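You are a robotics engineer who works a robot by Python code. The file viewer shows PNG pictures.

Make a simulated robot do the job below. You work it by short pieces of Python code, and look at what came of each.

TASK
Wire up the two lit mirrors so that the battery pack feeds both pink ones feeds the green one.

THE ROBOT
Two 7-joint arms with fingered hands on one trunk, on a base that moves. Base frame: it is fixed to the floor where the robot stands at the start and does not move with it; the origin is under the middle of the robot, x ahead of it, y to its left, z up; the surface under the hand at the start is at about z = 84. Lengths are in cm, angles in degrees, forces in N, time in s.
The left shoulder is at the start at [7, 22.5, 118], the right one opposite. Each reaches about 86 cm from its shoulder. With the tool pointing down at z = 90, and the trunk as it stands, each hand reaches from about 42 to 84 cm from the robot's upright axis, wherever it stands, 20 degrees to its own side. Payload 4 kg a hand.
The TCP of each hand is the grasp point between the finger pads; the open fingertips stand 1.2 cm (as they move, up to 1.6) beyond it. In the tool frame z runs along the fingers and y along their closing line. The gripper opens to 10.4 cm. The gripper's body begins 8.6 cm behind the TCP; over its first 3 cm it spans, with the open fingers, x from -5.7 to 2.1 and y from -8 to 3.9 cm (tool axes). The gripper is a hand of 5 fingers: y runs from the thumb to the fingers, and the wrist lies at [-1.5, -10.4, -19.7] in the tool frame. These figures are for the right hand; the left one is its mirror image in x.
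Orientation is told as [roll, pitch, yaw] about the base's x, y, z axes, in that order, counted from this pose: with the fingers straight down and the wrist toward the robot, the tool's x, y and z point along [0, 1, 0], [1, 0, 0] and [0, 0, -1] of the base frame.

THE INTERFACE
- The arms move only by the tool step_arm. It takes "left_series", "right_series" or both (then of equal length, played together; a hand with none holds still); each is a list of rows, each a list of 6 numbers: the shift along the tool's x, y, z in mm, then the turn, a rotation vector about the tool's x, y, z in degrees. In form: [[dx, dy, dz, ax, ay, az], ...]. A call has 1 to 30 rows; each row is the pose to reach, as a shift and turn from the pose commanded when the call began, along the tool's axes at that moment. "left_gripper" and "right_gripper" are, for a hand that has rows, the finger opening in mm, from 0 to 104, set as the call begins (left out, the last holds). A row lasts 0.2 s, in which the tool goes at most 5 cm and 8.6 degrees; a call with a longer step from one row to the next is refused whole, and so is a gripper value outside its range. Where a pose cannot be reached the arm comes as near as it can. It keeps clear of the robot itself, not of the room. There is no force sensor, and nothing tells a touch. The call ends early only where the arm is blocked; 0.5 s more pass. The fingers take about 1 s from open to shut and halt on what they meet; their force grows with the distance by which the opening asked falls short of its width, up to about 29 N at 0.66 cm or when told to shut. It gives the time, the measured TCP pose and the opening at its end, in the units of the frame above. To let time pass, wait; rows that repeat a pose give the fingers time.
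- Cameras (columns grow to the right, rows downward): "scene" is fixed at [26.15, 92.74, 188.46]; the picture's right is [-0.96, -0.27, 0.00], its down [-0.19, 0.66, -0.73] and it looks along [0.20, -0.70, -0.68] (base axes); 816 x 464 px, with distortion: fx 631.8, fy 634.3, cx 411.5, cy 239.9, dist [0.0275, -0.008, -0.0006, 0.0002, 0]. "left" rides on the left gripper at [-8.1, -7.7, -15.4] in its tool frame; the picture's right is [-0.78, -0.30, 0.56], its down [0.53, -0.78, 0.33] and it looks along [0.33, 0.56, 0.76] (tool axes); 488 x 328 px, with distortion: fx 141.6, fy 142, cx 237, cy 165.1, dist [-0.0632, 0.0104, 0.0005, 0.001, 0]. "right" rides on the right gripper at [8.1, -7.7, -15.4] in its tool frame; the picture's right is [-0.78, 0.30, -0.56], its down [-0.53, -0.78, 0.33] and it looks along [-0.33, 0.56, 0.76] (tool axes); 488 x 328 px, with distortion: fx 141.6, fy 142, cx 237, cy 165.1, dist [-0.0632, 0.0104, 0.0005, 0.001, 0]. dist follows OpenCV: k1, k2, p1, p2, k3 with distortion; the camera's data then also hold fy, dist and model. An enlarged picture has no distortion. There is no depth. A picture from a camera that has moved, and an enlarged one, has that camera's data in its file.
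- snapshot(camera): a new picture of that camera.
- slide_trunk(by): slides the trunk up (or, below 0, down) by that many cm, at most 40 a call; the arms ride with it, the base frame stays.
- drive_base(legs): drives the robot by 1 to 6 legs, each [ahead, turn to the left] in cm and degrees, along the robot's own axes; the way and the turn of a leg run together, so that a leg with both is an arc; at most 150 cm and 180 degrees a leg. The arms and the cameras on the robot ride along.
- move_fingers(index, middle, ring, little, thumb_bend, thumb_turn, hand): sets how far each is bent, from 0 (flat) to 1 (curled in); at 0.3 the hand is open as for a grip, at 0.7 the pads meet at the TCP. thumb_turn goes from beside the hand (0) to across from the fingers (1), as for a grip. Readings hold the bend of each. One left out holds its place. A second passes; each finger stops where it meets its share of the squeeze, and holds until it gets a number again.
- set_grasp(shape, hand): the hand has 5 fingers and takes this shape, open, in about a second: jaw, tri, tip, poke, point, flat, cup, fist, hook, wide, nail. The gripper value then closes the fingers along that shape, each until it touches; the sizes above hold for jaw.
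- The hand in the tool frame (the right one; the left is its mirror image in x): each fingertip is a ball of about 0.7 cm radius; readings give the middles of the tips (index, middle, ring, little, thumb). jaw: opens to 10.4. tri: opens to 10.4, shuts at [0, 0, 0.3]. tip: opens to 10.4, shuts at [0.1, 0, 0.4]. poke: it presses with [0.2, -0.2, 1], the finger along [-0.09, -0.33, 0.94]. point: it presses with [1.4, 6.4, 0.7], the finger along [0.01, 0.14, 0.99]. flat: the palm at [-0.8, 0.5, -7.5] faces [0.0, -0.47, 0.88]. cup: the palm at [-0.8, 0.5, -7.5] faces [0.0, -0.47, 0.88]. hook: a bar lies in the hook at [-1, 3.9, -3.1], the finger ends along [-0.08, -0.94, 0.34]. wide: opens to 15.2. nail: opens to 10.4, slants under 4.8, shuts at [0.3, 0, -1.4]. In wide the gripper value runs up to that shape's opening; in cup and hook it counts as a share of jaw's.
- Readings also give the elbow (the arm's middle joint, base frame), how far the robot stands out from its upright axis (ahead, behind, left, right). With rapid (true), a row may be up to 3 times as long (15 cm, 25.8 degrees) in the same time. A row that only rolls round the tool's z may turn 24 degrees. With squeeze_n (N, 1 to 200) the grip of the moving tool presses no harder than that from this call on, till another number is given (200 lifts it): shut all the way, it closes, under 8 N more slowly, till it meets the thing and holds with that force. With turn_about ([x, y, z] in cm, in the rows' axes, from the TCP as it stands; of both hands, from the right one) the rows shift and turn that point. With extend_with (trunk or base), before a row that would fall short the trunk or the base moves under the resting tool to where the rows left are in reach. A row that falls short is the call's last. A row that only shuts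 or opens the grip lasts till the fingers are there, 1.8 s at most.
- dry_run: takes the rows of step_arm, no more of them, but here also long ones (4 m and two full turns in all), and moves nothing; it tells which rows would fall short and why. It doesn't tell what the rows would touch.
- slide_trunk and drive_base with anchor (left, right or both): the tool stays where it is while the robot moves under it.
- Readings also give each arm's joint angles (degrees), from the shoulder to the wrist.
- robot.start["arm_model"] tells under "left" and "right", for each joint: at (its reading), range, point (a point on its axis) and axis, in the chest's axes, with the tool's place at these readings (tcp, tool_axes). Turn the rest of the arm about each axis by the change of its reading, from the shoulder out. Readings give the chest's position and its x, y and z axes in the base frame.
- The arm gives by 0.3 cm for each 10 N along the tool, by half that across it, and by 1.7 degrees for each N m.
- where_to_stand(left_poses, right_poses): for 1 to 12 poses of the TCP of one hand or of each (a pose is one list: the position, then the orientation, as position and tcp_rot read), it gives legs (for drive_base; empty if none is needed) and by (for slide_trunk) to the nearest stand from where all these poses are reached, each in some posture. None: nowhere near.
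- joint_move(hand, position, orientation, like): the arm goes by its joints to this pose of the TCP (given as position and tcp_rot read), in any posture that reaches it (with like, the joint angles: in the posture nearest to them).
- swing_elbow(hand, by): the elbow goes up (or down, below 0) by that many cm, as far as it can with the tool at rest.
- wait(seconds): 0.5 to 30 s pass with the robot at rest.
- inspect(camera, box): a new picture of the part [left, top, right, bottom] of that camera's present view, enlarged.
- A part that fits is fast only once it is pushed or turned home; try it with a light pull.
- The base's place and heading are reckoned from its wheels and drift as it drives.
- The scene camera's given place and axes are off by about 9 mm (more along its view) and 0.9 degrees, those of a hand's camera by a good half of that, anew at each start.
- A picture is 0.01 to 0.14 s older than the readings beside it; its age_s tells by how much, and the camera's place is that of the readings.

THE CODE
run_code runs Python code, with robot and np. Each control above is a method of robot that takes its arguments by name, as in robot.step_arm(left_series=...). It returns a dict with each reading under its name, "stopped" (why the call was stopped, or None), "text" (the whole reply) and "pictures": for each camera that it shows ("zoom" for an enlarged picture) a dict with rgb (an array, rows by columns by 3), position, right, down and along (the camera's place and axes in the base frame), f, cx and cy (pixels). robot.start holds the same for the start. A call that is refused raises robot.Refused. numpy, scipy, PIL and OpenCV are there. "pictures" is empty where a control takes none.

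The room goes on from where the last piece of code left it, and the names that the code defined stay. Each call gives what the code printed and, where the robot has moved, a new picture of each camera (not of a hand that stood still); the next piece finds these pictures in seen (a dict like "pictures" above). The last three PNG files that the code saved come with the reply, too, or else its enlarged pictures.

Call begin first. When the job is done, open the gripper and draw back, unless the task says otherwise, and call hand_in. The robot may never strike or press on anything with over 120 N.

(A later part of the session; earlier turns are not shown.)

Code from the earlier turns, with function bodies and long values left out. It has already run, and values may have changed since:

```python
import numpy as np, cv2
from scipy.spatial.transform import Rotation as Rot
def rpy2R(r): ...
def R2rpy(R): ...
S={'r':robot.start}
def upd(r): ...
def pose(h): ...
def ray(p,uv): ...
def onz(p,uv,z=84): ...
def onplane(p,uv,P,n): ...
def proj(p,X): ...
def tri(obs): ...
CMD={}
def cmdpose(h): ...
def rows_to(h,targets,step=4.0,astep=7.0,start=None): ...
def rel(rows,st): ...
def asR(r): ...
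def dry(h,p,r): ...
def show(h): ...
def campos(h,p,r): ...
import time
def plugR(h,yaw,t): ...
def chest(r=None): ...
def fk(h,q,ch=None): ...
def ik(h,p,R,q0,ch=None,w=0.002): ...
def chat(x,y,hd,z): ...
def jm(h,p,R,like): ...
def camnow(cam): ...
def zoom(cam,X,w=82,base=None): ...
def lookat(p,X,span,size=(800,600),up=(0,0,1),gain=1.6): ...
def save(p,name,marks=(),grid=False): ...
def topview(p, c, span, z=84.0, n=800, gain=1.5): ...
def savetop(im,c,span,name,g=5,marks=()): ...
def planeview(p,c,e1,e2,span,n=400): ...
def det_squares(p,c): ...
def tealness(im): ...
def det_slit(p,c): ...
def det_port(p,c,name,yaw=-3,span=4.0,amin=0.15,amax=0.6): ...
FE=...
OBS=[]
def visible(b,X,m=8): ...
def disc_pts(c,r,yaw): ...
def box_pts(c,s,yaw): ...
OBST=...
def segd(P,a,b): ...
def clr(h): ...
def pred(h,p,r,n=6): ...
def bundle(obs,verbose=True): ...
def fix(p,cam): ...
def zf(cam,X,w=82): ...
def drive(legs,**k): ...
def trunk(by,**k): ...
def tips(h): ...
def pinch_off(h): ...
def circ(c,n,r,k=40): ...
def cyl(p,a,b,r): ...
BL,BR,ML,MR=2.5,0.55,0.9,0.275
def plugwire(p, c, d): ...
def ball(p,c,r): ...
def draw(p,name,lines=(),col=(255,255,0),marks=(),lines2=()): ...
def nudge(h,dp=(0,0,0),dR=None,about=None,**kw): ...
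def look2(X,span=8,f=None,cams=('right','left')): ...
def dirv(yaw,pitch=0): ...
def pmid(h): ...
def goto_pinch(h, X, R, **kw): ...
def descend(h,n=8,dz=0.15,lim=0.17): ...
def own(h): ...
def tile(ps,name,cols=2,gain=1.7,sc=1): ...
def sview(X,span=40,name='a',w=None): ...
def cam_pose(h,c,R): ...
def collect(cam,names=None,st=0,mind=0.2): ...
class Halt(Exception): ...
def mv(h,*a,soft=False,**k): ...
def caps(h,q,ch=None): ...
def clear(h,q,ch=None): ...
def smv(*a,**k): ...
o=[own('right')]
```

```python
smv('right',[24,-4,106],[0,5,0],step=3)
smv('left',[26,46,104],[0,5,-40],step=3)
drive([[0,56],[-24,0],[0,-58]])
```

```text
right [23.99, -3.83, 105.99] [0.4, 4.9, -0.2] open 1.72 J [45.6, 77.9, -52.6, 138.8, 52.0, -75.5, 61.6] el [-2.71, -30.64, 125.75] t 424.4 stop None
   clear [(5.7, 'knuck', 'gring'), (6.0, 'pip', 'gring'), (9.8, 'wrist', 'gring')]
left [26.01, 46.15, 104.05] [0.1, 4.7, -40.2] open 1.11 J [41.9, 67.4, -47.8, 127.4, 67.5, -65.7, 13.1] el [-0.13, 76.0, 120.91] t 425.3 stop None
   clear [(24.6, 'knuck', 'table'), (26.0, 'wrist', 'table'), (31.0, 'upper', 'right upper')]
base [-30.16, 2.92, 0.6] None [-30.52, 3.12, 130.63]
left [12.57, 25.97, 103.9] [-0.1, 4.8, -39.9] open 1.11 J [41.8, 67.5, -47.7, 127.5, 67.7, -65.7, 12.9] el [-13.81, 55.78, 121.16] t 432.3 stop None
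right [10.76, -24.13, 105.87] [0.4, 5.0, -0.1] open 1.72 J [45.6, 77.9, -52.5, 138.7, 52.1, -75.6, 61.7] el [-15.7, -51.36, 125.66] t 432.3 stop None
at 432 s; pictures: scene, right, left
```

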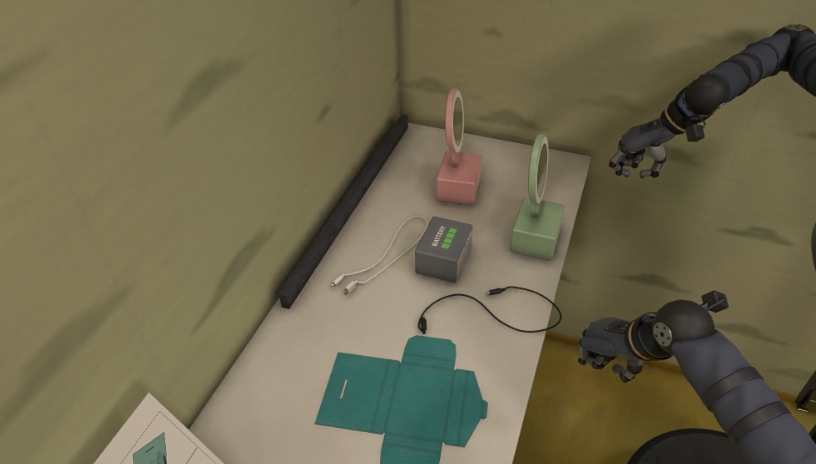

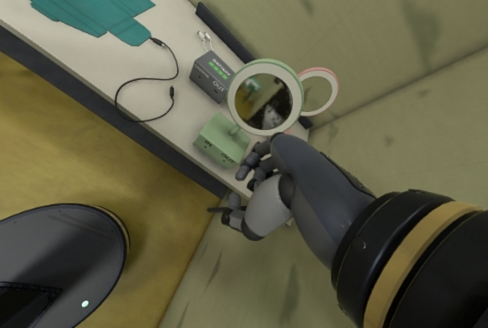

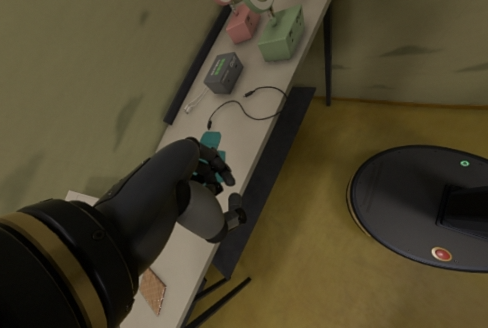

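```python
x=upd(robot.swing_elbow(hand='right',by=-16)); CMD['right']=None; show('right'); print(clr('right'))
collect('right',st=3)
for c,yaw,t in [([10,-44,93],5,50),([6,-36,93],-15,50),([10,-44,100],5,40)]:
    Rr=plugR('right',yaw,t); pr=cam_pose('right',c,Rr); print(pr,pred('right',pr,Rr,8),dry('right',pr,Rr)[:150])
Rl=plugR('left',-2,42); print(pred('left',[21,-20.3,87],Rl,8),dry('left',[18,-18,90],Rl)[:150])
```

```text
right [10.8, -24.11, 105.87] [0.5, 4.9, 0.0] open 1.72 J [11.3, 50.1, -6.0, 138.7, 43.3, -99.8, 40.1] el [-16.51, -44.64, 110.24] t 434.0 stop None
[(7.8, 'upper', 'rwall'), (9.3, 'fore', 'rwall'), (12.9, 'knuck', 'gring')]
right [('G0', [47.65, -8.2, 91.55]), ('G1', [47.53, -9.99, 91.55]), ('G2', [47.43, -11.78, 91.55]), ('G3', [47.32, -13.58, 91.55]), ('bOUT', [43.7, -13.8, 87.73]), ('bCH', [44.1, -7.38, 87.75])]
[ 26.27 -34.85  89.31] ((0.3, 'pip', 'gbase'), array([   9.,   47.,   -9.,   75.,  105.,  -55., -139.]), np.float64(0.0), array([-17.32, -43.01, 108.47])) every row is in reach
right fingertips at the last pose, as now bent (base frame): [[24.8, -33.5, 90.0], [23.2, -35.6, 93.1], [23.6, -35.9, 94.8], [23
[ 24.42 -32.96  89.31] ((-0.5, 'pip', 'gbase'), array([ 33.,  71., -71.,  95.,  35.,   2., -32.]), np.float64(0.0), array([-15.42, -49.8 , 120.63])) every row is in reach
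right fingertips at the last pose, as now bent (base frame): [[23.6, -31.2, 90.0], [21.3, -32.7, 93.1], [21.6, -33.1, 94.8], [21
[ 25.37 -34.93  93.41] ((2.8, 'pip', 'gring'), array([  13.,   50.,   -8.,   81.,   97.,  -64., -121.]), np.float64(0.0), array([-16.19, -44.25, 110.22])) every row is in reach
right fingertips at the last pose, as now bent (base frame): [[24.1, -33.5, 94.3], [23.0, -35.6, 97.7], [23.7, -35.9, 99.3], [24
((1.5, 'pip', 'gbase'), array([ 47.,  -8., -86.,  66.,  12., -36., -12.]), np.float64(0.0), array([ -0.05,  19.59, 108.58])) every row is in reach
left fingertips at the last pose, as now bent (base frame): [[16.8, -19.3, 90.8], [15.5, -17.6, 94.2], [16.2, -17.3, 95.8], [16.
at 434 s; pictures: scene, 526_zoom.png, 527_zoom.png, 528_zoom.png
```

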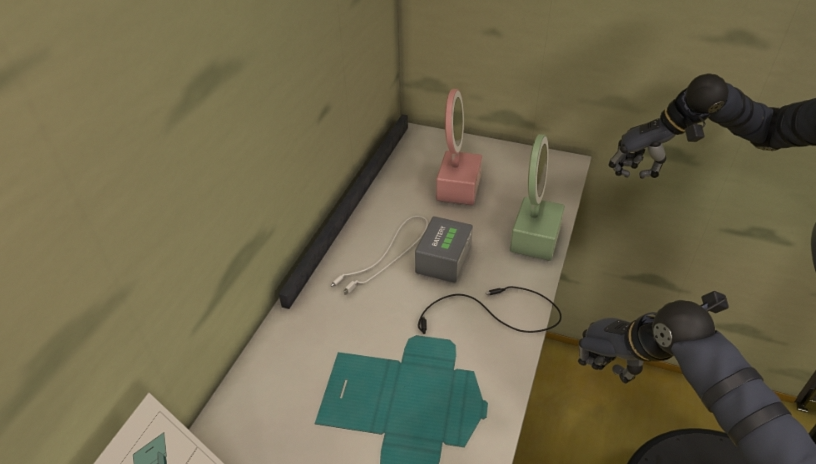

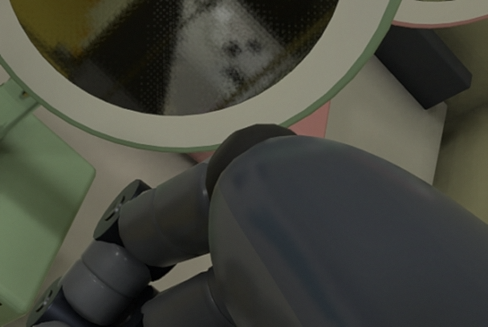

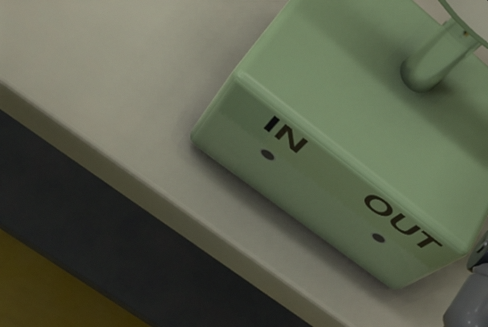

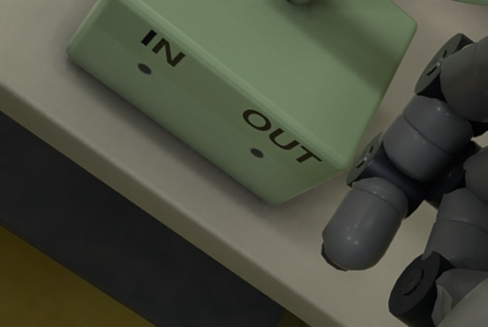

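```python
PT=bundle(OBS,verbose=False)
for k,v in PT.items():
    if k[0]>=2: print(k,v)
FE['gIN']=list(PT[(2,'gIN')]); FE['gOUT']=list(PT[(2,'gIN')]+[-0.2,-6.3,0])
for c,yaw,t in [([0,-28,102],-45,40),([4,-36,100],-35,42),([8,-41,93],-30,50)]:
    Rr=plugR('right',yaw,t); pr=cam_pose('right',c,Rr); print(pr,dry('right',pr,Rr)[:100])
    smv('right',pr,Rr,minc=2.5); collect('right',st=3)
save(camnow('right'),'a')
```

```text
(2, 'bCH') [44.   -7.58 88.  ]
(2, 'gIN') [ 24.23 -20.66  88.07]
(2, 'gOUT') [ 23.86 -27.03  88.07]
(2, 'pIN') [ 46.08 -35.65  88.09]
[ 16.83 -33.94  95.41] every row is in reach
right fingertips at the last pose, as now bent (base frame): [[17.1, -32.2, 96
!! not moving on: clearance ((2.4, 'upper', 'rwall'), array([-17.,  65.,  -9., 123.,  17., -40.,  -4.]), np.float64(0.0), array([-24.76, -49.21, 116.87]))
right [15.35, -32.15, 97.61] [-31.8, -1.4, 35.8] open 1.72 J [-13.6, 63.4, -7.1, 128.5, 22.9, -53.0, 2.8] el [-24.47, -48.5, 115.74] t 437.2 stop None
Traceback (most recent call last):
  File "code73", line 7, in <module>
    smv('right',pr,Rr,minc=2.5); collect('right',st=3)
    ~~~^^^^^^^^^^^^^^^^^^^^^^^^
  File "code58", line 26, in smv
    if not _smv(*a,**k): raise Halt('clearance')
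                         ^^^^^^^^^^^^^^^^^^^^^^^
Halt: clearance
at 437 s; pictures: scene, right
```

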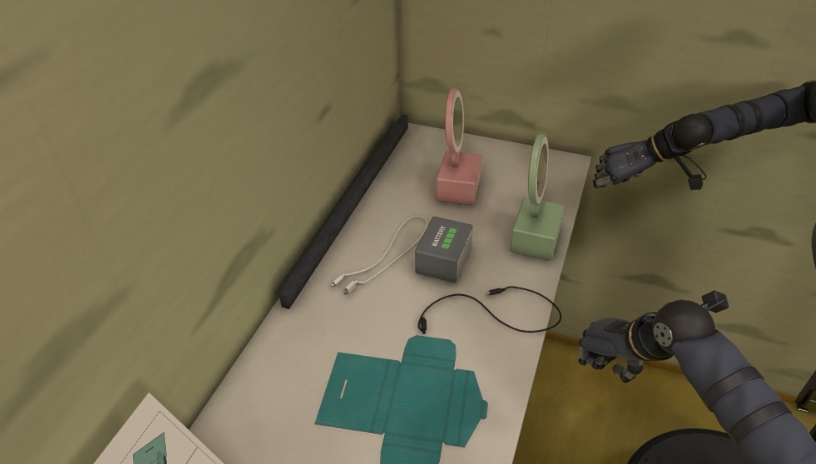

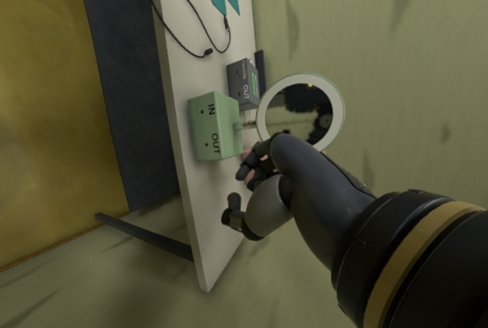

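```python
OBST['gbase']=box_pts([29,-24.1,87.9],[10,13.4,7.5],-3.3)
collect('right',st=3); fa=fix(camnow('right'),'right')
print('table corner',onz(fa,(207,293),84.2))
x=upd(robot.swing_elbow(hand='right',by=-14)); CMD['right']=None; show('right'); print(clr('right'))
for c,yaw,t in [([4,-36,100],-35,42),([8,-41,93],-30,50)]:
    Rr=plugR('right',yaw,t); pr=cam_pose('right',c,Rr); print(pr,dry('right',pr,Rr)[:100])
    smv('right',pr,Rr,minc=2.5); collect('right',st=3)
save(camnow('right'),'a')
```

```text
right [('G0', [47.57, -8.2, 91.55]), ('G1', [47.43, -10.01, 91.55]), ('G2', [47.3, -11.81, 91.55]), ('G3', [47.17, -13.61, 91.55]), ('bOUT', [43.7, -13.71, 87.81]), ('bCH', [44.11, -7.25, 87.82]), ('gIN', [24.25, -20.38, 87.67]), ('gOUT', [24.04, -26.87, 87.52])]
table corner [ 17.84 -61.42  84.2 ]
right [15.51, -32.03, 97.65] [-31.7, -1.6, 35.8] open 1.72 J [-11.0, 26.6, 12.5, 128.7, 26.4, -70.3, -37.5] el [-26.78, -34.36, 101.37] t 438.7 stop None
[(9.1, 'tips', 'gbase'), (9.6, 'knuck', 'gring'), (9.7, 'pip', 'gbase')]
[ 21.79 -39.06  93.98] every row is in reach
right fingertips at the last pose, as now bent (base frame): [[21.8, -37.2, 94
right [21.76, -38.99, 93.76] [-42.1, 0.0, 55.3] open 1.72 J [-9.6, 41.2, 10.1, 105.6, 53.7, -46.0, -70.0] el [-25.03, -41.58, 106.21] t 440.9 stop None
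   clear [(4.9, 'pip', 'gbase'), (5.7, 'knuck', 'gring'), (6.1, 'tips', 'gbase')]
right [('bCH', [44.1, -7.36, 88.01]), ('pOUT', [44.8, -41.73, 88.53]), ('gIN', [24.24, -20.41, 87.94]), ('gOUT', [24.04, -26.78, 87.84])]
[ 26.58 -42.83  89.31] every row is in reach
right fingertips at the last pose, as now bent (base frame): [[26.4, -40.9, 89
right [26.37, -42.91, 89.19] [-50.1, 0.1, 60.2] open 1.72 J [-2.2, 41.8, 3.0, 86.3, 71.8, -33.0, -98.8] el [-21.74, -41.32, 106.21] t 442.5 stop None
   clear [(5.0, 'knuck', 'gbase'), (6.5, 'knuck', 'gring'), (6.5, 'pip', 'gbase')]
right [('gIN', [24.25, -20.23, 88.04]), ('gOUT', [24.05, -26.57, 87.97])]
at 442 s; pictures: scene, right, a.png
```

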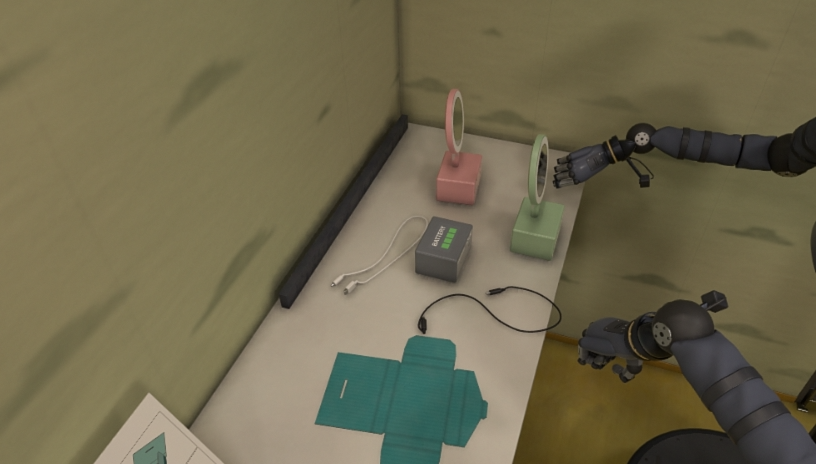

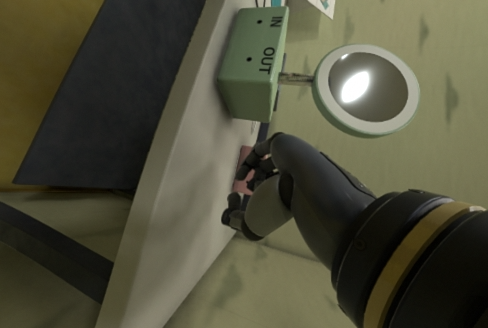

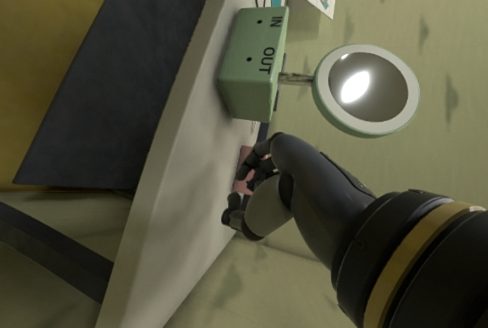

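```python
Rr=plugR('right',-14,50); smv('right',cam_pose('right',[9,-44,93],Rr),Rr,minc=2.5); collect('right',st=3)
smv('left',[17,0,98],plugR('left',20,35),minc=3); collect('left',st=3)
smv('left',[15,-12,94],plugR('left',-3,42),minc=3); collect('left',st=3)
smv('left',[17,-20,89],plugR('left',-3,42),minc=3); collect('left',st=3)
PT=bundle(OBS)
mid=pmid('left'); T=tips('left')
V=look2(mid+[2,0,0],12,lambda v:ball(v,T[0],.62)+ball(v,T[4],.62)+[circ(PT[(3,'gIN')],[1,-0.05,0],0.31)])
```

```text
right [27.22, -40.65, 89.22] [-50.3, 0.2, 76.2] open 1.72 J [3.5, 42.9, 1.3, 78.6, 91.7, -45.2, -124.8] el [-19.54, -41.84, 106.54] t 444.1 stop None
   clear [(4.2, 'knuck', 'gbase'), (4.6, 'pip', 'gbase'), (5.2, 'knuck', 'gring')]
right [('gIN', [24.27, -19.95, 88.08]), ('gOUT', [24.06, -26.35, 88.01])]
left [16.93, -0.23, 97.92] [35.2, 0.4, -69.9] open 1.11 J [46.6, 21.5, -76.1, 116.0, 13.2, -71.9, 4.1] el [-0.64, 36.12, 109.29] t 447.3 stop None
   clear [(14.0, 'knuck', 'gring'), (14.4, 'pip', 'gring'), (16.1, 'pip', 'gbase')]
left [('pIN', [45.35, -34.42, 88.41]), ('gIN', [24.25, -20.3, 87.93]), ('gOUT', [24.03, -26.9, 87.81])]
left [15.28, -12.17, 93.73] [42.0, 0.3, -93.2] open 1.11 J [48.5, 10.1, -86.6, 100.9, 11.9, -52.0, -8.0] el [0.41, 29.85, 108.99] t 449.2 stop None
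   clear [(10.5, 'tips', 'gbase'), (11.4, 'pip', 'gbase'), (13.0, 'pip', 'gring')]
left [('bOUT', [43.7, -13.87, 88.14]), ('bCH', [44.1, -7.42, 88.12]), ('gIN', [24.24, -20.43, 88.01]), ('gOUT', [24.03, -27.02, 87.94])]
left [16.91, -20.37, 88.66] [42.0, 0.3, -93.2] open 1.11 J [45.4, -4.9, -87.6, 77.1, 8.5, -43.1, -8.5] el [-0.47, 21.32, 108.06] t 451.0 stop None
   clear [(6.8, 'pip', 'gbase'), (7.8, 'tips', 'gbase'), (8.0, 'knuck', 'gbase')]
left [('bOUT', [43.7, -13.82, 87.99]), ('bCH', [44.1, -7.37, 87.99])]
left [-0.12 -0.18  0.31 -0.05  0.36  0.  ] [0.11 0.1  0.1  0.14 0.13 0.11]
right [ 0.32  0.47  0.59  0.23  0.6  -0.23] [0.1  0.09 0.11 0.12 0.11 0.1 ]
(0, 'G0') [47.94 -8.19 91.75] [0.08 0.06 0.11]
(0, 'G1') [47.82 -9.98 91.75] [0.08 0.06 0.11]
(0, 'G2') [ 47.7  -11.77  91.74] [0.09 0.06 0.11]
(0, 'G3') [ 47.59 -13.57  91.72] [0.09 0.06 0.11]
(0, 'bOUT') [ 43.67 -13.83  88.16] [0.13 0.15 0.16]
(0, 'slit') [59.22 28.66 84.39] [0.08 0.06 0.12]
(1, 'slit') [59.31 28.56 84.68] [0.17 0.09 0.32]
(2, 'bCH') [43.93 -7.56 88.1 ] [0.56 0.24 0.18]
(2, 'gIN') [ 24.13 -20.63  88.18] [0.11 0.08 0.11]
(2, 'gOUT') [ 23.75 -27.01  88.18] [0.16 0.1  0.13]
(2, 'pIN') [ 45.98 -35.68  88.24] [0.54 0.22 0.18]
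(3, 'G0') [47.49 -8.18 91.81] [0.21 0.1  0.14]
(3, 'G1') [47.4  -9.96 91.8 ] [0.21 0.1  0.13]
(3, 'G2') [ 47.32 -11.75  91.78] [0.21 0.09 0.13]
(3, 'G3') [ 47.23 -13.53  91.77] [0.21 0.09 0.13]
(3, 'bCH') [43.71 -7.4  88.22] [0.14 0.09 0.11]
(3, 'bOUT') [ 43.29 -13.79  88.24] [0.14 0.08 0.11]
(3, 'gIN') [ 23.99 -20.34  88.13] [0.08 0.06 0.1 ]
(3, 'gOUT') [ 23.64 -26.75  88.12] [0.08 0.06 0.1 ]
rms with view errs 0.018728243664422908
rms plain 0.1082803502189329
view err rms [0.04 0.03 0.03 0.05 0.05 0.04]
at 451 s; pictures: scene, right, left, a.png, b.png
```

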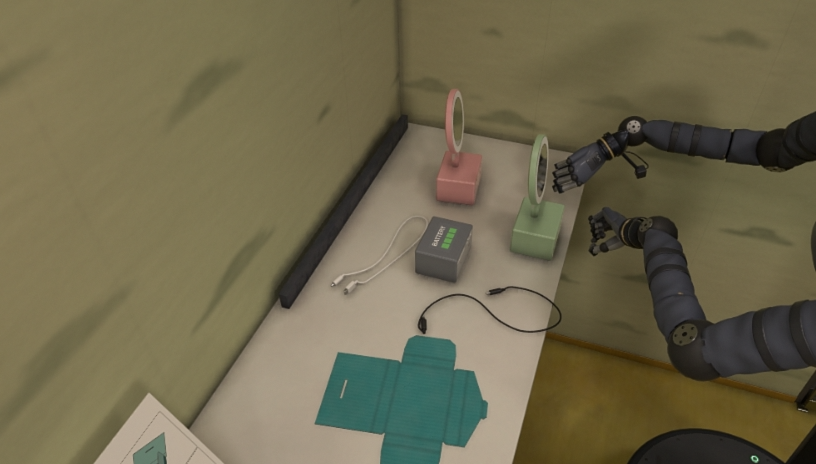

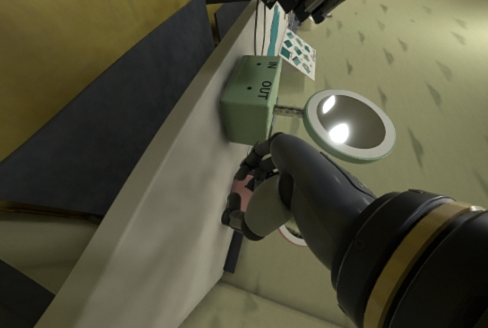

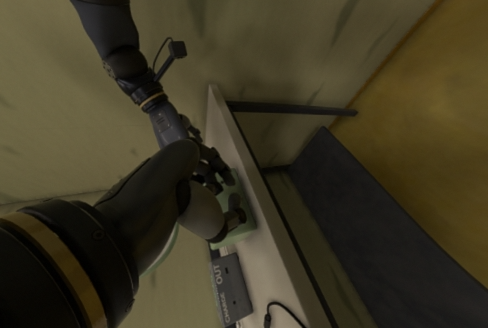

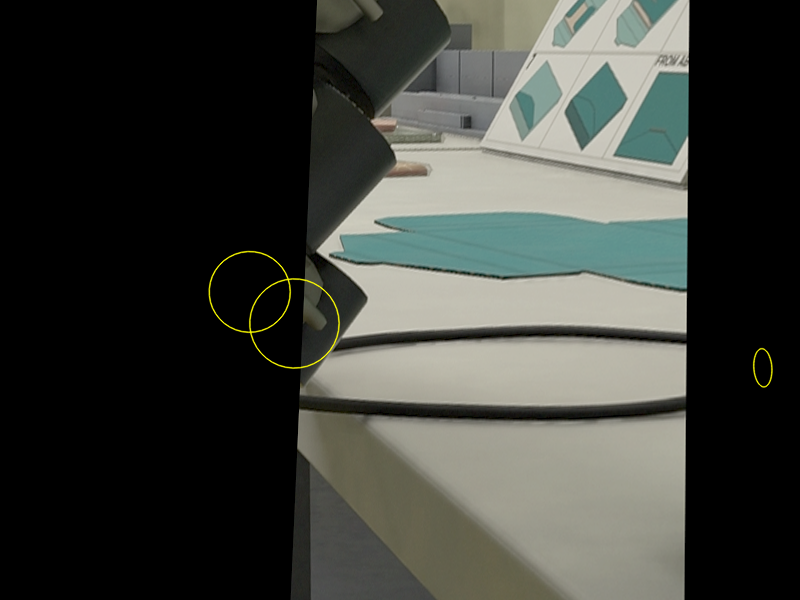

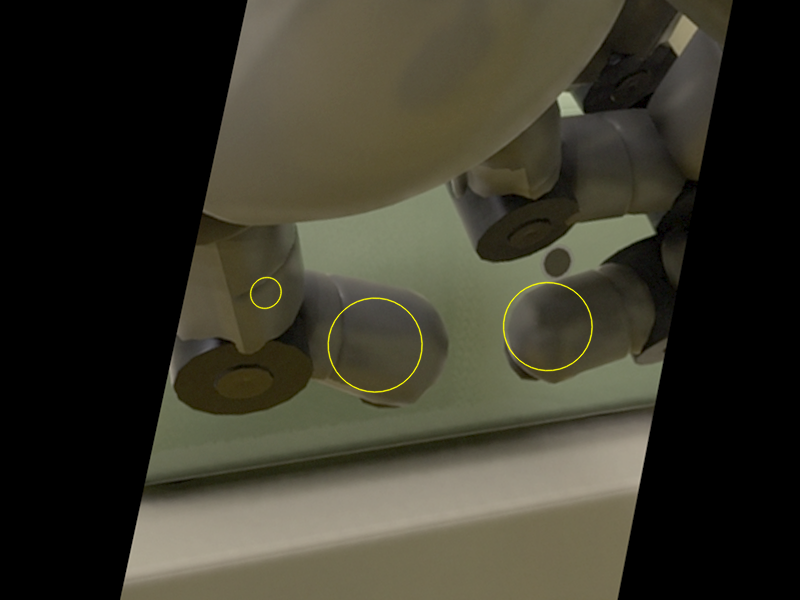

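```python
Rr=plugR('right',-1,50); smv('right',cam_pose('right',[9.5,-48,93],Rr),Rr,minc=2.5); collect('right',st=3)
x=mv('left',grip=30,hold=3,quiet=True); x=mv('left',grip=19,hold=3,quiet=True); print(x['left_fingertips'])
T=tips('left'); mid=pmid('left')
V=look2(mid+[2,0,0],12,lambda v:ball(v,T[0],.62)+ball(v,T[4],.62)+[circ(PT[(3,'gIN')],[1,-0.05,0],0.31)])
smv('left',[17,-8,96],plugR('left',10,42),minc=3)
smv('left',[33,-4,92],plugR('left',30,42),minc=2)
c=(35.5,-3.5); zl=zf('left',[*c,84.75]); savetop(topview(zl,c,10,z=84.8,gain=2),c,10,'c',g=1)
```

```text
right [26.77, -40.64, 89.1] [-50.4, 0.2, 89.3] open 1.72 J [9.1, 43.5, 1.1, 69.3, 100.2, -59.7, -140.9] el [-17.28, -41.97, 107.25] t 451.8 stop None
   clear [(5.0, 'fore', 'rwall'), (5.2, 'pip', 'gbase'), (5.7, 'knuck', 'gbase')]
right [('gIN', [24.27, -20.02, 88.01]), ('gOUT', [24.07, -26.24, 87.94])]
[[-0.29, 1.77, -1.4], [0.91, -0.43, -4.71], [2.41, -0.69, -5.51], [3.53, -0.82, -6.21], [-0.16, -1.73, -1.49]]
left [16.98, -8.23, 95.79] [42.1, 0.1, -79.9] open 1.9 J [45.2, 11.5, -81.0, 105.3, 5.5, -63.7, -1.9] el [-0.49, 30.51, 108.05] t 456.6 stop None
   clear [(10.5, 'tips', 'gbase'), (10.8, 'pip', 'gbase'), (10.9, 'pip', 'gring')]
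left [32.99, -4.03, 91.89] [41.9, 0.2, -60.0] open 1.9 J [49.2, 3.0, -73.1, 72.1, 3.4, -53.8, 3.3] el [1.52, 25.74, 109.41] t 459.3 stop None
   clear [(4.6, 'knuck', 'gring'), (5.7, 'wrist', 'gring'), (7.4, 'knuck', 'gbase')]
at 459 s; pictures: scene, right, left, a.png, b.png, c.png
```

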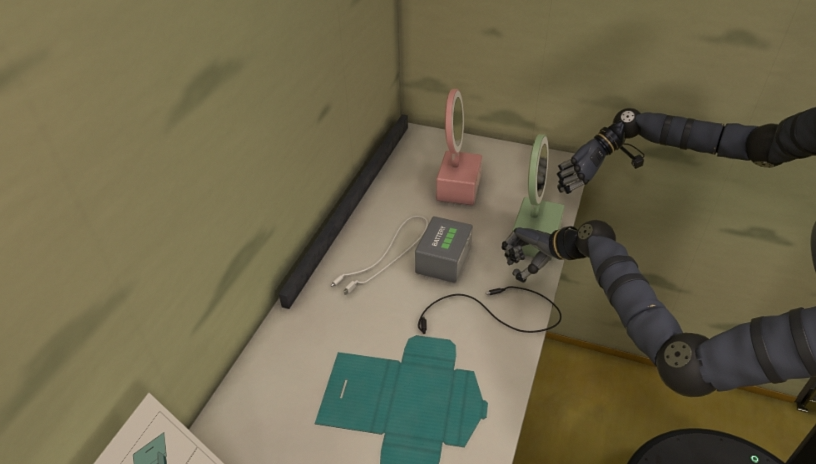

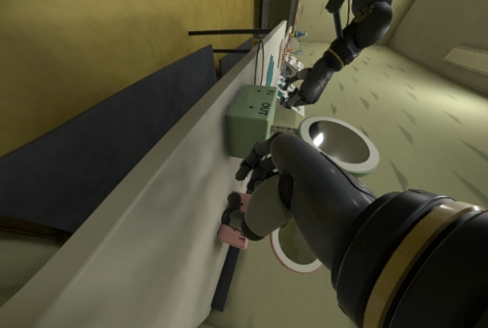

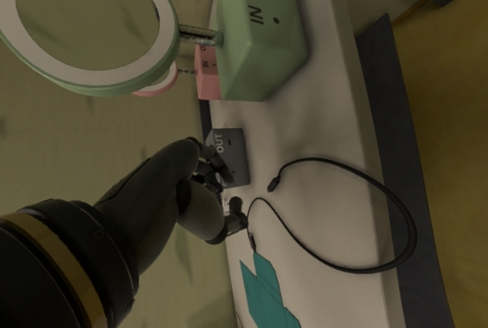

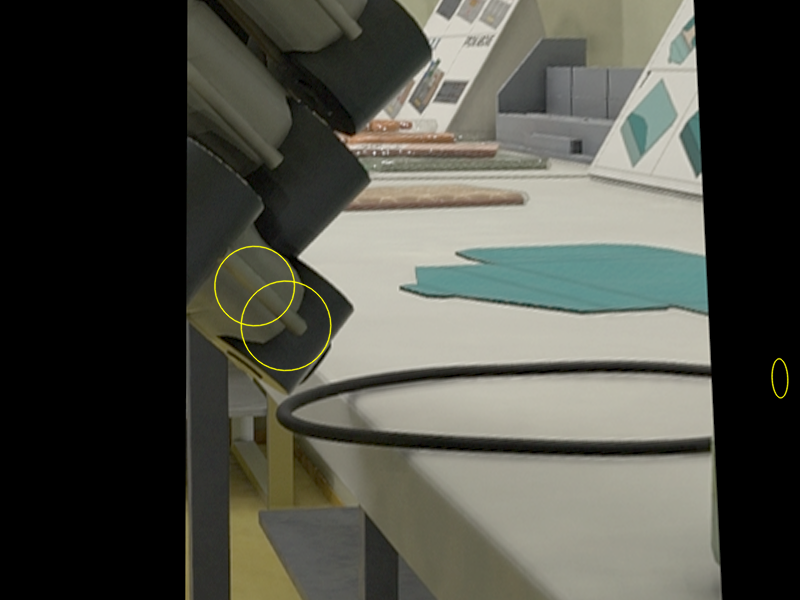

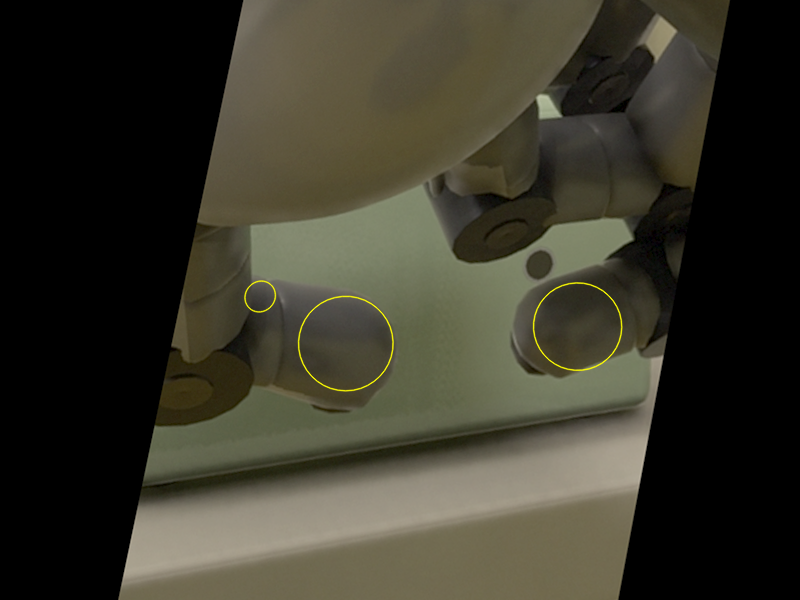

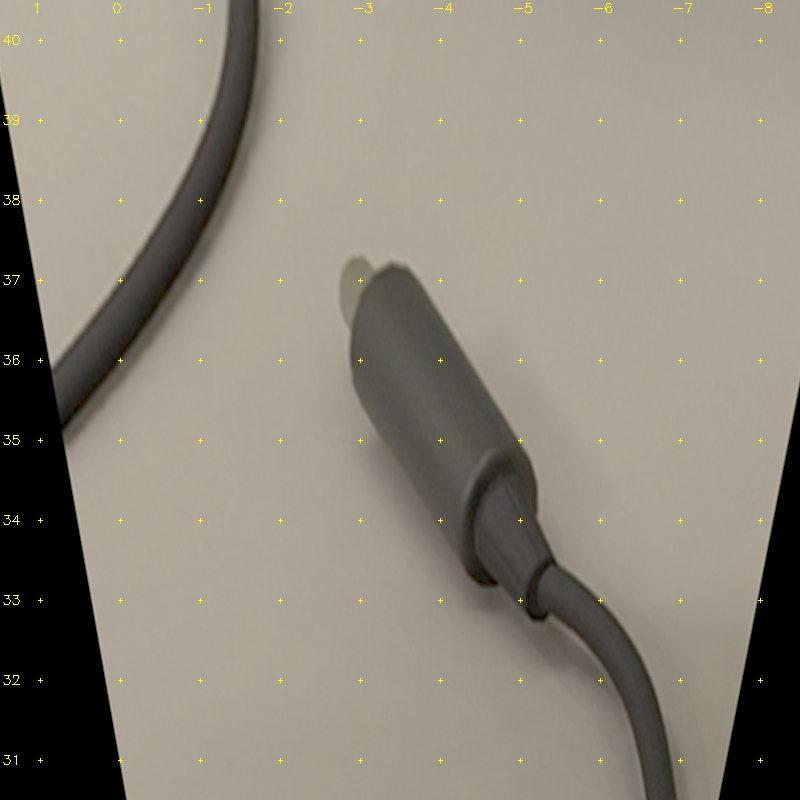

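```python
PIN={'left':np.array([-0.27,-0.05,-1.42]),'right':np.array([0.27,-0.05,-1.42])}
def pinch_off(h): return PIN[h]
def pmid(h):
    p,R=pose(h); return p+R@PIN[h]
BL=2.55
def plugwire(p,c,d):
    c=np.array(c);d=np.array(d)
    return cyl(p,c-d*BL/2,c+d*BL/2,BR)+cyl(p,c+d*BL/2,c+d*(BL/2+ML-0.15),MR)+[circ(c+d*(BL/2+ML),d,0.13),circ(c-d*(BL/2+0.95),d,0.28)]
def plugRr(h,yaw,t,roll=2.3):
    # roll about the plug's axis so that both nails are level
    return Rot.from_rotvec(dirv(yaw)*np.radians(roll if h=='right' else -roll)).as_matrix()@plugR(h,yaw,t)
Pc=np.array([35.0,-4.14,84.75]); yg=31.5; dg=dirv(yg); Rg=plugRr('left',yg,42); G=Pc-0.45*dg
print((Rg@np.array([[-0.29,1.77,-1.36],[-0.22,-1.85,-1.5]]).T).T)
goto_pinch('left',G+[0,0,2.0],Rg,step=2); print(clr('left'))
V=look2(G+[0,0,1],9,lambda v:plugwire(v,Pc,dg),cams=('left',))
```

```text
[[-0.05 -2.07  0.89]
 [-1.98  1.    0.89]]
left [35.35, -3.68, 85.81] [42.0, -2.2, -58.6] open 1.9 J [46.6, -1.9, -72.5, 55.3, -3.8, -40.4, 8.4] el [0.52, 23.25, 108.6] t 460.6 stop None
[(4.3, 'knuck', 'table'), (5.2, 'pip', 'bat'), (5.8, 'wrist', 'table')]
at 461 s; pictures: scene, left, a.png
```

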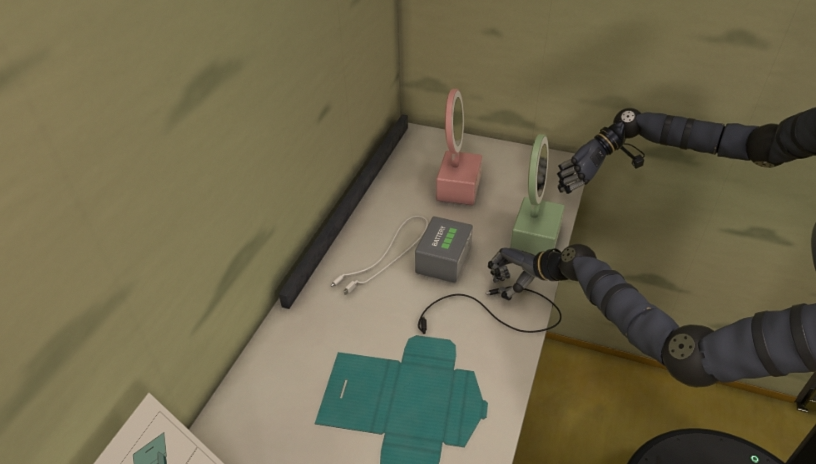

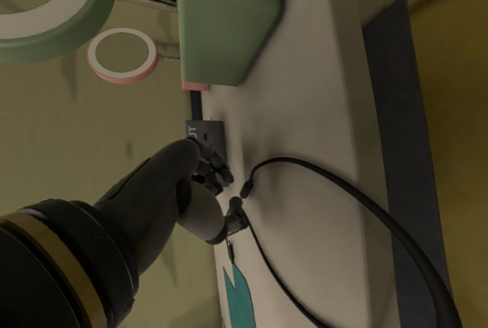

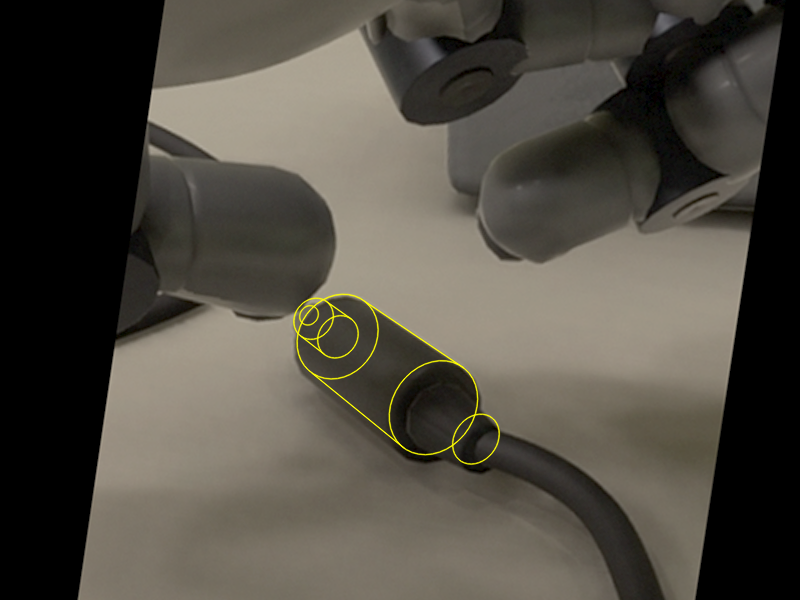

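```python
from scipy.optimize import minimize
from scipy.spatial import ConvexHull
def pj(p,X):
    D=X-p['position']; z=D@p['along']; return np.stack([D@p['right']/z*p['f']+p['cx'],D@p['down']/z*p.get('fy',p['f'])+p['cy']],-1)
def hullpts(P,step):
    H=P[ConvexHull(P).vertices]; E=np.roll(H,-1,0)-H; L=np.linalg.norm(E,axis=1); cs=np.r_[0,np.cumsum(L)]
    s=np.linspace(0,cs[-1],step,endpoint=False); i=np.searchsorted(cs,s,'right')-1
    T=E[i]/L[i,None]; return H[i]+T*(s-cs[i])[:,None],np.stack([T[:,1],-T[:,0]],1),H
def inside(H,P,m=0):
    E=np.roll(H,-1,0)-H; N=np.stack([E[:,1],-E[:,0]],1); N/=np.linalg.norm(N,axis=1)[:,None]
    return (((P[:,None]-H[None])*N[None]).sum(-1)<m).all(1)
def parts_barrel(c,d):
    return [np.vstack([circ(c-d*(BL/2-0.08),d,BR,24),circ(c-d*BL/2,d,BR-0.08,24),circ(c+d*BL/2,d,BR-0.01,24)]),
            np.vstack([circ(c+d*BL/2,d,MR,16),circ(c+d*(BL/2+ML-0.17),d,MR,16),circ(c+d*(BL/2+ML),d,0.14,16)]),
            np.vstack([circ(c-d*BL/2,d,0.37,16),circ(c-d*(BL/2+0.95),d,0.27,16)])]
def sph(c,r):
    g=np.array([[np.cos(a)*np.cos(b),np.sin(a)*np.cos(b),np.sin(b)] for a in np.linspace(0,6.28,10,endpoint=False) for b in (-1.2,-.6,0,.6,1.2)]); return np.array(c)+r*g
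def occluders(h,p):
    P,R=pose(h); m=1 if h=='right' else -1; T=lambda v:P+R@np.array([m*v[0],v[1],v[2]])
    th=[np.vstack([sph(T([.25,-1.15,-1.45]),.72),sph(T([.3,-3.2,-1.6]),.95)]),np.vstack([sph(T([.3,-3.2,-1.6]),.95),sph(T([.5,-3.6,-4.2]),1.3)])]
    ix=[np.vstack([sph(T([.3,.95,-1.35]),.72),sph(T([.4,2.6,-2.1]),1.0)]),np.vstack([sph(T([.4,2.6,-2.1]),1.0),sph(T([.6,4.3,-3.5]),1.1)])]
    side=(p['position']-P)@R[:,1]
    return th if side<0 else ix
def fitplug(views,c0,yaw0,pitch0,h=None,parts=parts_barrel,prior=(0.4,8),sig=(5,2.5,1.5),wts=(1,1.5,0.7)):
    occ=[[ (lambda P:P[ConvexHull(P).vertices])(pj(v,O)) for O in occluders(h,v)] if h else [] for v in views]
    x0=np.r_[c0,yaw0/10,pitch0/10]; x=x0.copy()
    for s in sig:
        Gs=[]
        for v in views:
            im=np.log(v['rgb'].astype(np.float32)+12); valid=cv2.erode((v['rgb'].sum(-1)>0).astype(np.uint8),np.ones((15,15))).astype(np.float32)[...,None]
            im=cv2.GaussianBlur(im,(0,0),s*v.get('sc',1)); Gs.append((cv2.Sobel(im,cv2.CV_32F,1,0)*valid*s/8,cv2.Sobel(im,cv2.CV_32F,0,1)*valid*s/8))
        def score(x):
            c=x[:3]; d=dirv(x[3]*10,x[4]*10); PP=parts(c,d); tot=0
            for v,(gx,gy),oc in zip(views,Gs,occ):
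                HP=[hullpts(pj(v,P),n) for P,n in zip(PP,(90,40,30))]
                for i,(P,N,H) in enumerate(HP):
                    ok=np.ones(len(P),bool)
                    for j,(_,_,H2) in enumerate(HP):
                        if j!=i and (i!=0): ok&=~inside(H2,P,1)
                    for H2 in oc: ok&=~inside(H2,P,0)
                    m=P.astype(np.float32)[None]
                    g=cv2.remap(gx,m[...,0],m[...,1],cv2.INTER_LINEAR)[0]*N[:,:1]+cv2.remap(gy,m[...,0],m[...,1],cv2.INTER_LINEAR)[0]*N[:,1:]
                    g=np.linalg.norm(g,axis=1); tot+=wts[i]*(np.sqrt(g+0.002)*ok+0.17*~ok).sum()
            return -tot+0.5*(((x-x0)[:3]/prior[0])**2).sum()+0.5*(((x-x0)[3:]*10/prior[1])**2).sum()
        sx=np.vstack([x,x+np.diag([.1,.1,.1,.3,.3])*s/4])
        r=minimize(score,x,method='Nelder-Mead',options=dict(initial_simplex=sx,maxfev=260,xatol=0.004,fatol=0.01)); x=r.x
    return x[:3],x[3]*10,x[4]*10,-r.fun
t0=time.time(); print(fitplug([V['left']],Pc,yg,0),time.time()-t0)
goto_pinch('left',[G[0],G[1],85.35],Rg,step=0.7)
descend('left',n=8)
V=look2(G+[0,0,.3],7,lambda v:plugwire(v,Pc,dg),cams=('left',)); print(pmid('left'),G)
```

```text
(array([34.57, -4.22, 84.84]), np.float64(32.773067745961896), np.float64(1.790126942803727), np.float64(59.533671938966926)) 0.5398564338684082
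left [35.93, -3.89, 84.52] [42.0, -2.0, -58.6] open 1.9 J [48.5, -3.1, -77.0, 50.8, -3.5, -37.7, 13.1] el [1.37, 22.34, 108.99] t 461.4 stop None
84.66 [35.93 -3.89 84.52] [35.85 -5.98 85.43 34.06 -2.97 85.46] 0.0
84.51 [35.9  -3.93 84.44] [35.82 -6.01 85.35 34.03 -3.   85.38] 0.07
84.36 [35.89 -3.91 84.25] [35.81 -5.99 85.16 34.02 -2.99 85.18] 0.03
84.21 [35.96 -3.85 84.  ] [35.88 -5.94 84.9  34.09 -2.93 84.94] -0.07
84.06 [35.78 -4.01 84.06] [35.7  -6.09 84.97 33.91 -3.08 85.  ] 0.14
83.91 [35.8  -3.93 83.99] [35.72 -6.02 84.9  33.93 -3.   84.93] 0.22
[34.78 -4.46 84.86] [34.62 -4.38 84.75]
at 465 s; pictures: scene, left, a.png
```

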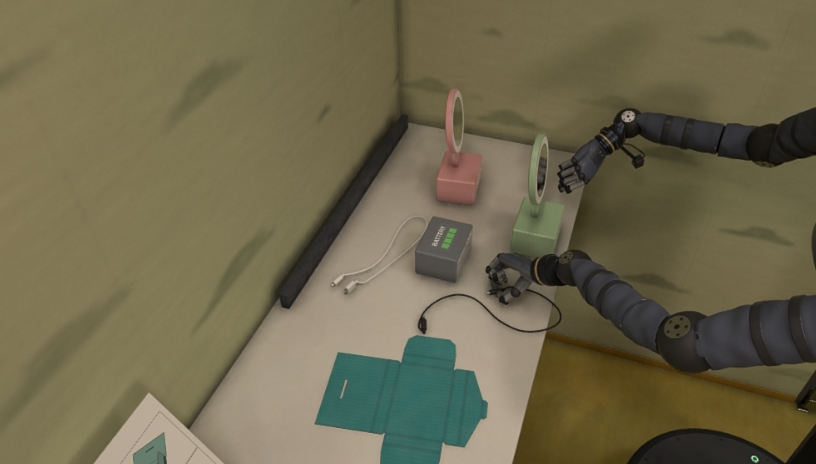

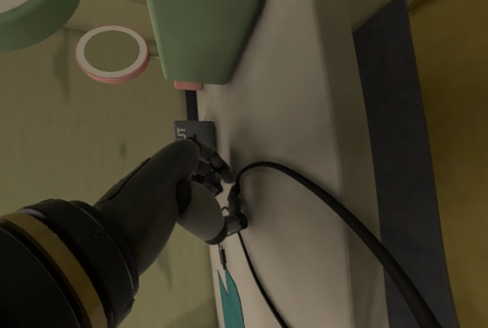

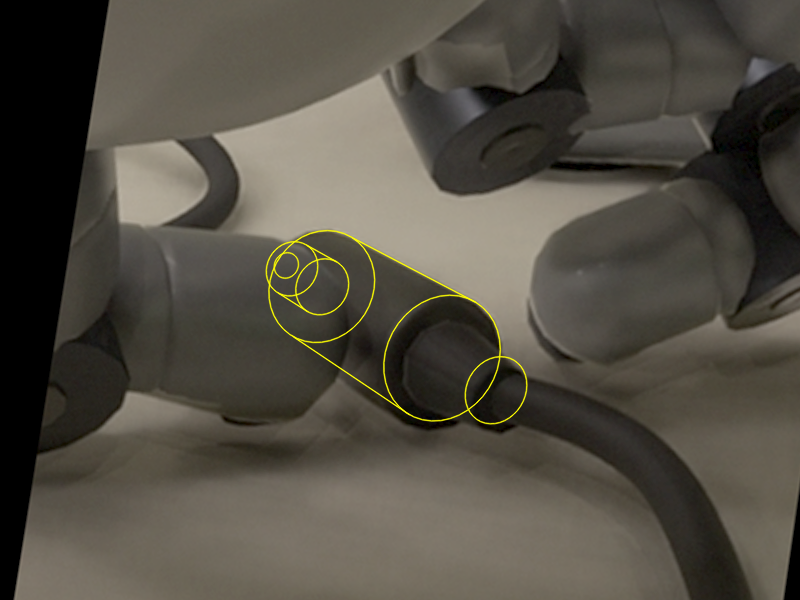

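```python
nudge('left',[-0.35,-0.02,0.35],quiet=True); nudge('left',[0,0,-0.28],quiet=True); print(pmid('left'))
x=mv('left',grip=0,hold=4,squeeze_n=6); t_grasp=x['clock']; o=[own('left')]
nudge('left',[0,0,2.4],step=0.8,quiet=True); o.append(own('left')); print(S['r']['left_opening'])
PORT=PT[(3,'gIN')].copy(); YP=-3.1; dp=dirv(YP); Ri=plugRr('left',YP,42)
assert S['r']['left_opening']>0.4
p1=np.array([22,-7,90.]); p2=PORT-dp*7+[0,3,0.5]; p3=PORT-dp*4.6
R1=plugRr('left',12,42)
mv('left',p3-Ri@PIN['left'],Ri,via=[(p1-R1@PIN['left'],R1),(p2-Ri@PIN['left'],Ri)],step=2.5,grip=0,squeeze_n=12)
o.append(own('left')); tile(o,'c')
def views(X,span=7,cams=('left','right')): return [lookat(zf(c,X,w=136 if c=='scene' else 82),X,span,size=(640,480)) for c in cams]
mid=pmid('left'); VV=views(mid+1.6*dp,span=8)
c,yw,pt,sc=fitplug(VV,mid+0.45*dp-[0,0,.1],YP,0,h='left'); print(c,yw,pt,sc,'rel pinch',c-mid,'tip',c+dirv(yw,pt)*(BL/2+ML),'port',PORT)
for v,n in zip(VV,'ab'): draw(v,n,plugwire(v,c,dirv(yw,pt)),lines2=[circ(PORT,dp,0.31)])
```

```text
[34.55 -4.49 84.87]
left [35.51, -3.95, 84.0] [42.0, -2.1, -58.7] open 0.68 J [50.6, -3.3, -83.0, 49.5, -2.5, -37.1, 18.7] el [1.84, 21.78, 109.88] t 467.5 stop None
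0.67
left [20.47, -20.27, 86.93] [42.0, -2.0, -92.9] open 0.56 J [51.4, -6.3, -94.2, 68.1, 10.2, -33.0, 0.1] el [1.59, 20.39, 110.09] t 471.7 stop None
[ 19.85 -20.3   87.59] -1.3943957416626391 3.8591222964443803 96.7932355103982 rel pinch [ 0.52 -0.17 -0.21] tip [ 22.02 -20.36  87.74] port [ 23.99 -20.34  88.13]
at 472 s; pictures: scene, left, c.png, a.png, b.png
```

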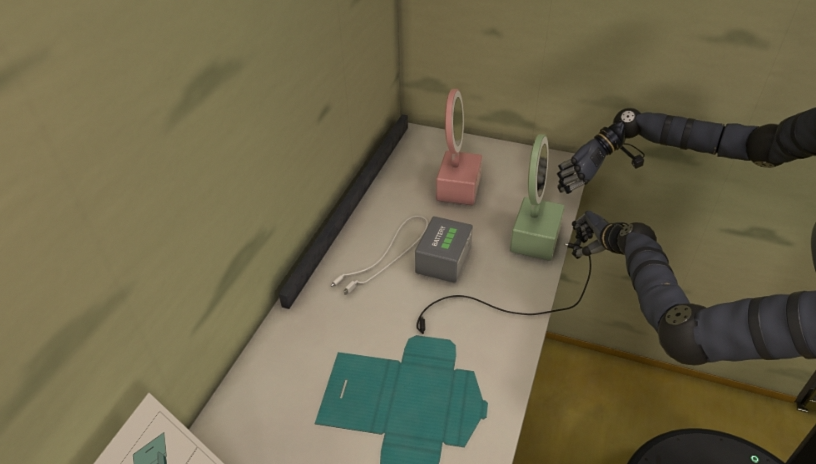

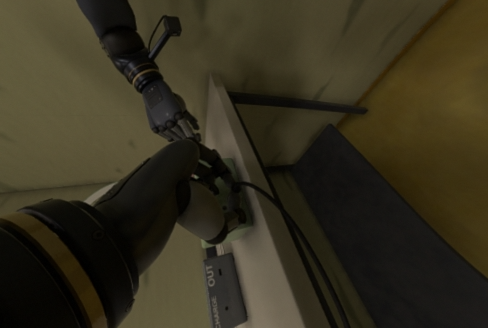

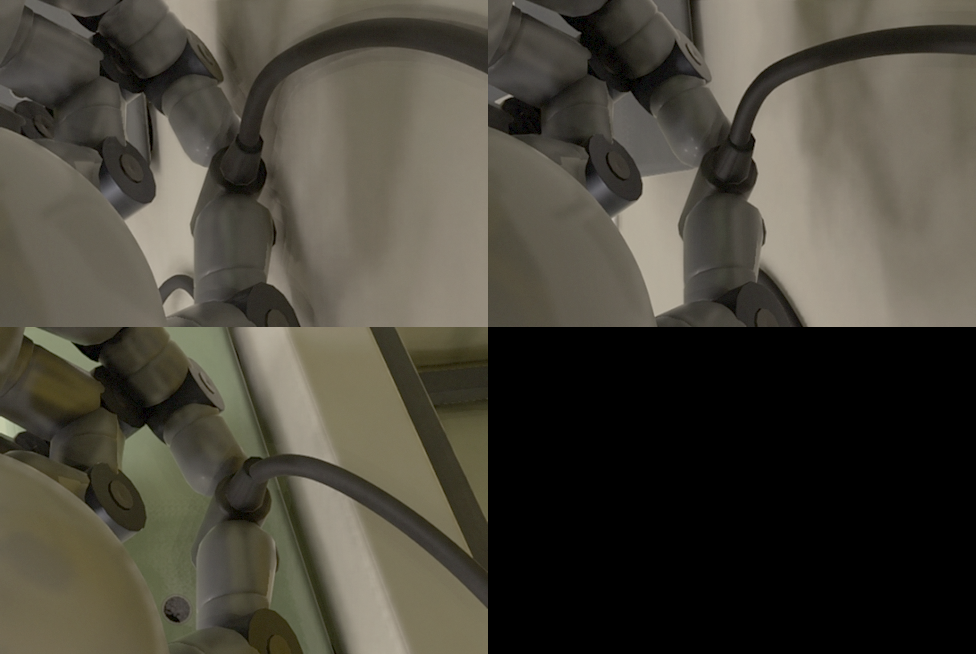

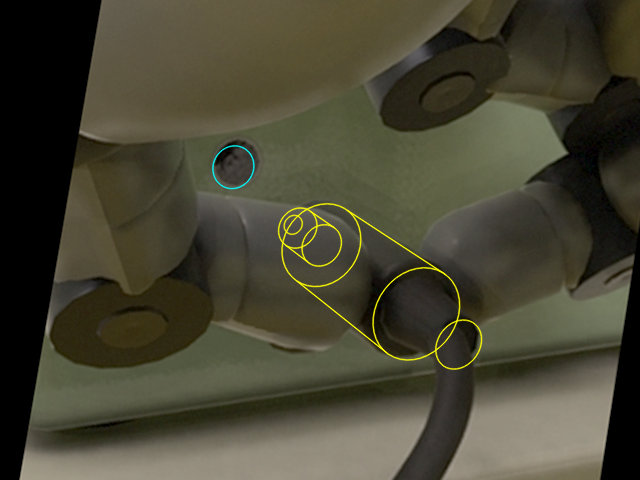

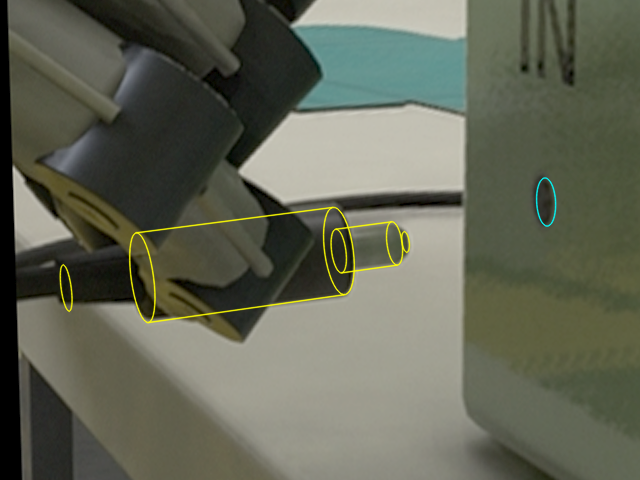

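```python
PL={}
def setplug(h,c,yw,pt):
    p,R=pose(h); PL[h]=(R.T@(c-p),R.T@dirv(yw,pt))
def getplug(h):
    p,R=pose(h); c=p+R@PL[h][0]; d=R@PL[h][1]; return c,np.degrees(np.arctan2(d[1],d[0])),np.degrees(np.arcsin(d[2]))
TIPL=BL/2+ML
def align(h,port,dp,gap,rot=1.0,tipl=None,**kw):
    c,yw,pt=getplug(h); d=dirv(yw,pt); tip=c+d*(tipl or TIPL)
    ax=np.cross(d,dp); dR=Rot.from_rotvec(ax*rot).as_matrix()
    return nudge(h,port-dp*gap-tip,dR=dR,about=tip,step=0.7,astep=3,**kw)
def measure(h,port,dp,span=7,parts=parts_barrel,wire=plugwire,tipl=None,cams=('left','right'),prior=(0.25,5),sig=(3,1.5),keep=True):
    c,yw,pt=getplug(h); VV=views(c+dirv(yw,pt)*1.0,span,cams)
    c,yw,pt,sc=fitplug(VV,c,yw,pt,h=h,parts=parts,prior=prior,sig=sig)
    if keep: setplug(h,c,yw,pt)
    tip=c+dirv(yw,pt)*(tipl or TIPL); e=tip-port; lat=np.cross([0,0,1],dp)
    print('t',round(S['r']['clock']-t_grasp,1),'yaw %.1f pitch %.1f'%(yw,pt),'tip-port: along %.2f left %.2f up %.2f'%(e@dp,e@lat,e[2]),'in tool',PL[h][0],PL[h][1],'open',S['r'][h+'_opening'])
    for v,n in zip(VV,'abc'): draw(v,n,wire(v,c,dirv(yw,pt)),lines2=[circ(port,dp,0.31)])
    return VV
setplug('left',c,yw,3.0)
PORT=PORT+[0,-0.02,0.03]
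align('left',PORT,dp,0.6)
VV=measure('left',PORT,dp)
tile(VV,'c',gain=1)
```

```text
left [21.86, -20.17, 87.65] [39.0, -2.0, -94.8] open 0.56 J [54.2, -6.2, -93.2, 65.7, 22.9, -30.0, -9.5] el [2.67, 20.24, 111.52] t 472.8 stop None
t 5.3 yaw -3.7 pitch 0.2 tip-port: along -0.51 left 0.02 up 0.23 in tool [ 0.03  0.08 -0.91] [ 0.78 -0.02  0.63] open 0.56
at 473 s; pictures: scene, left, a.png, b.png, c.png
```

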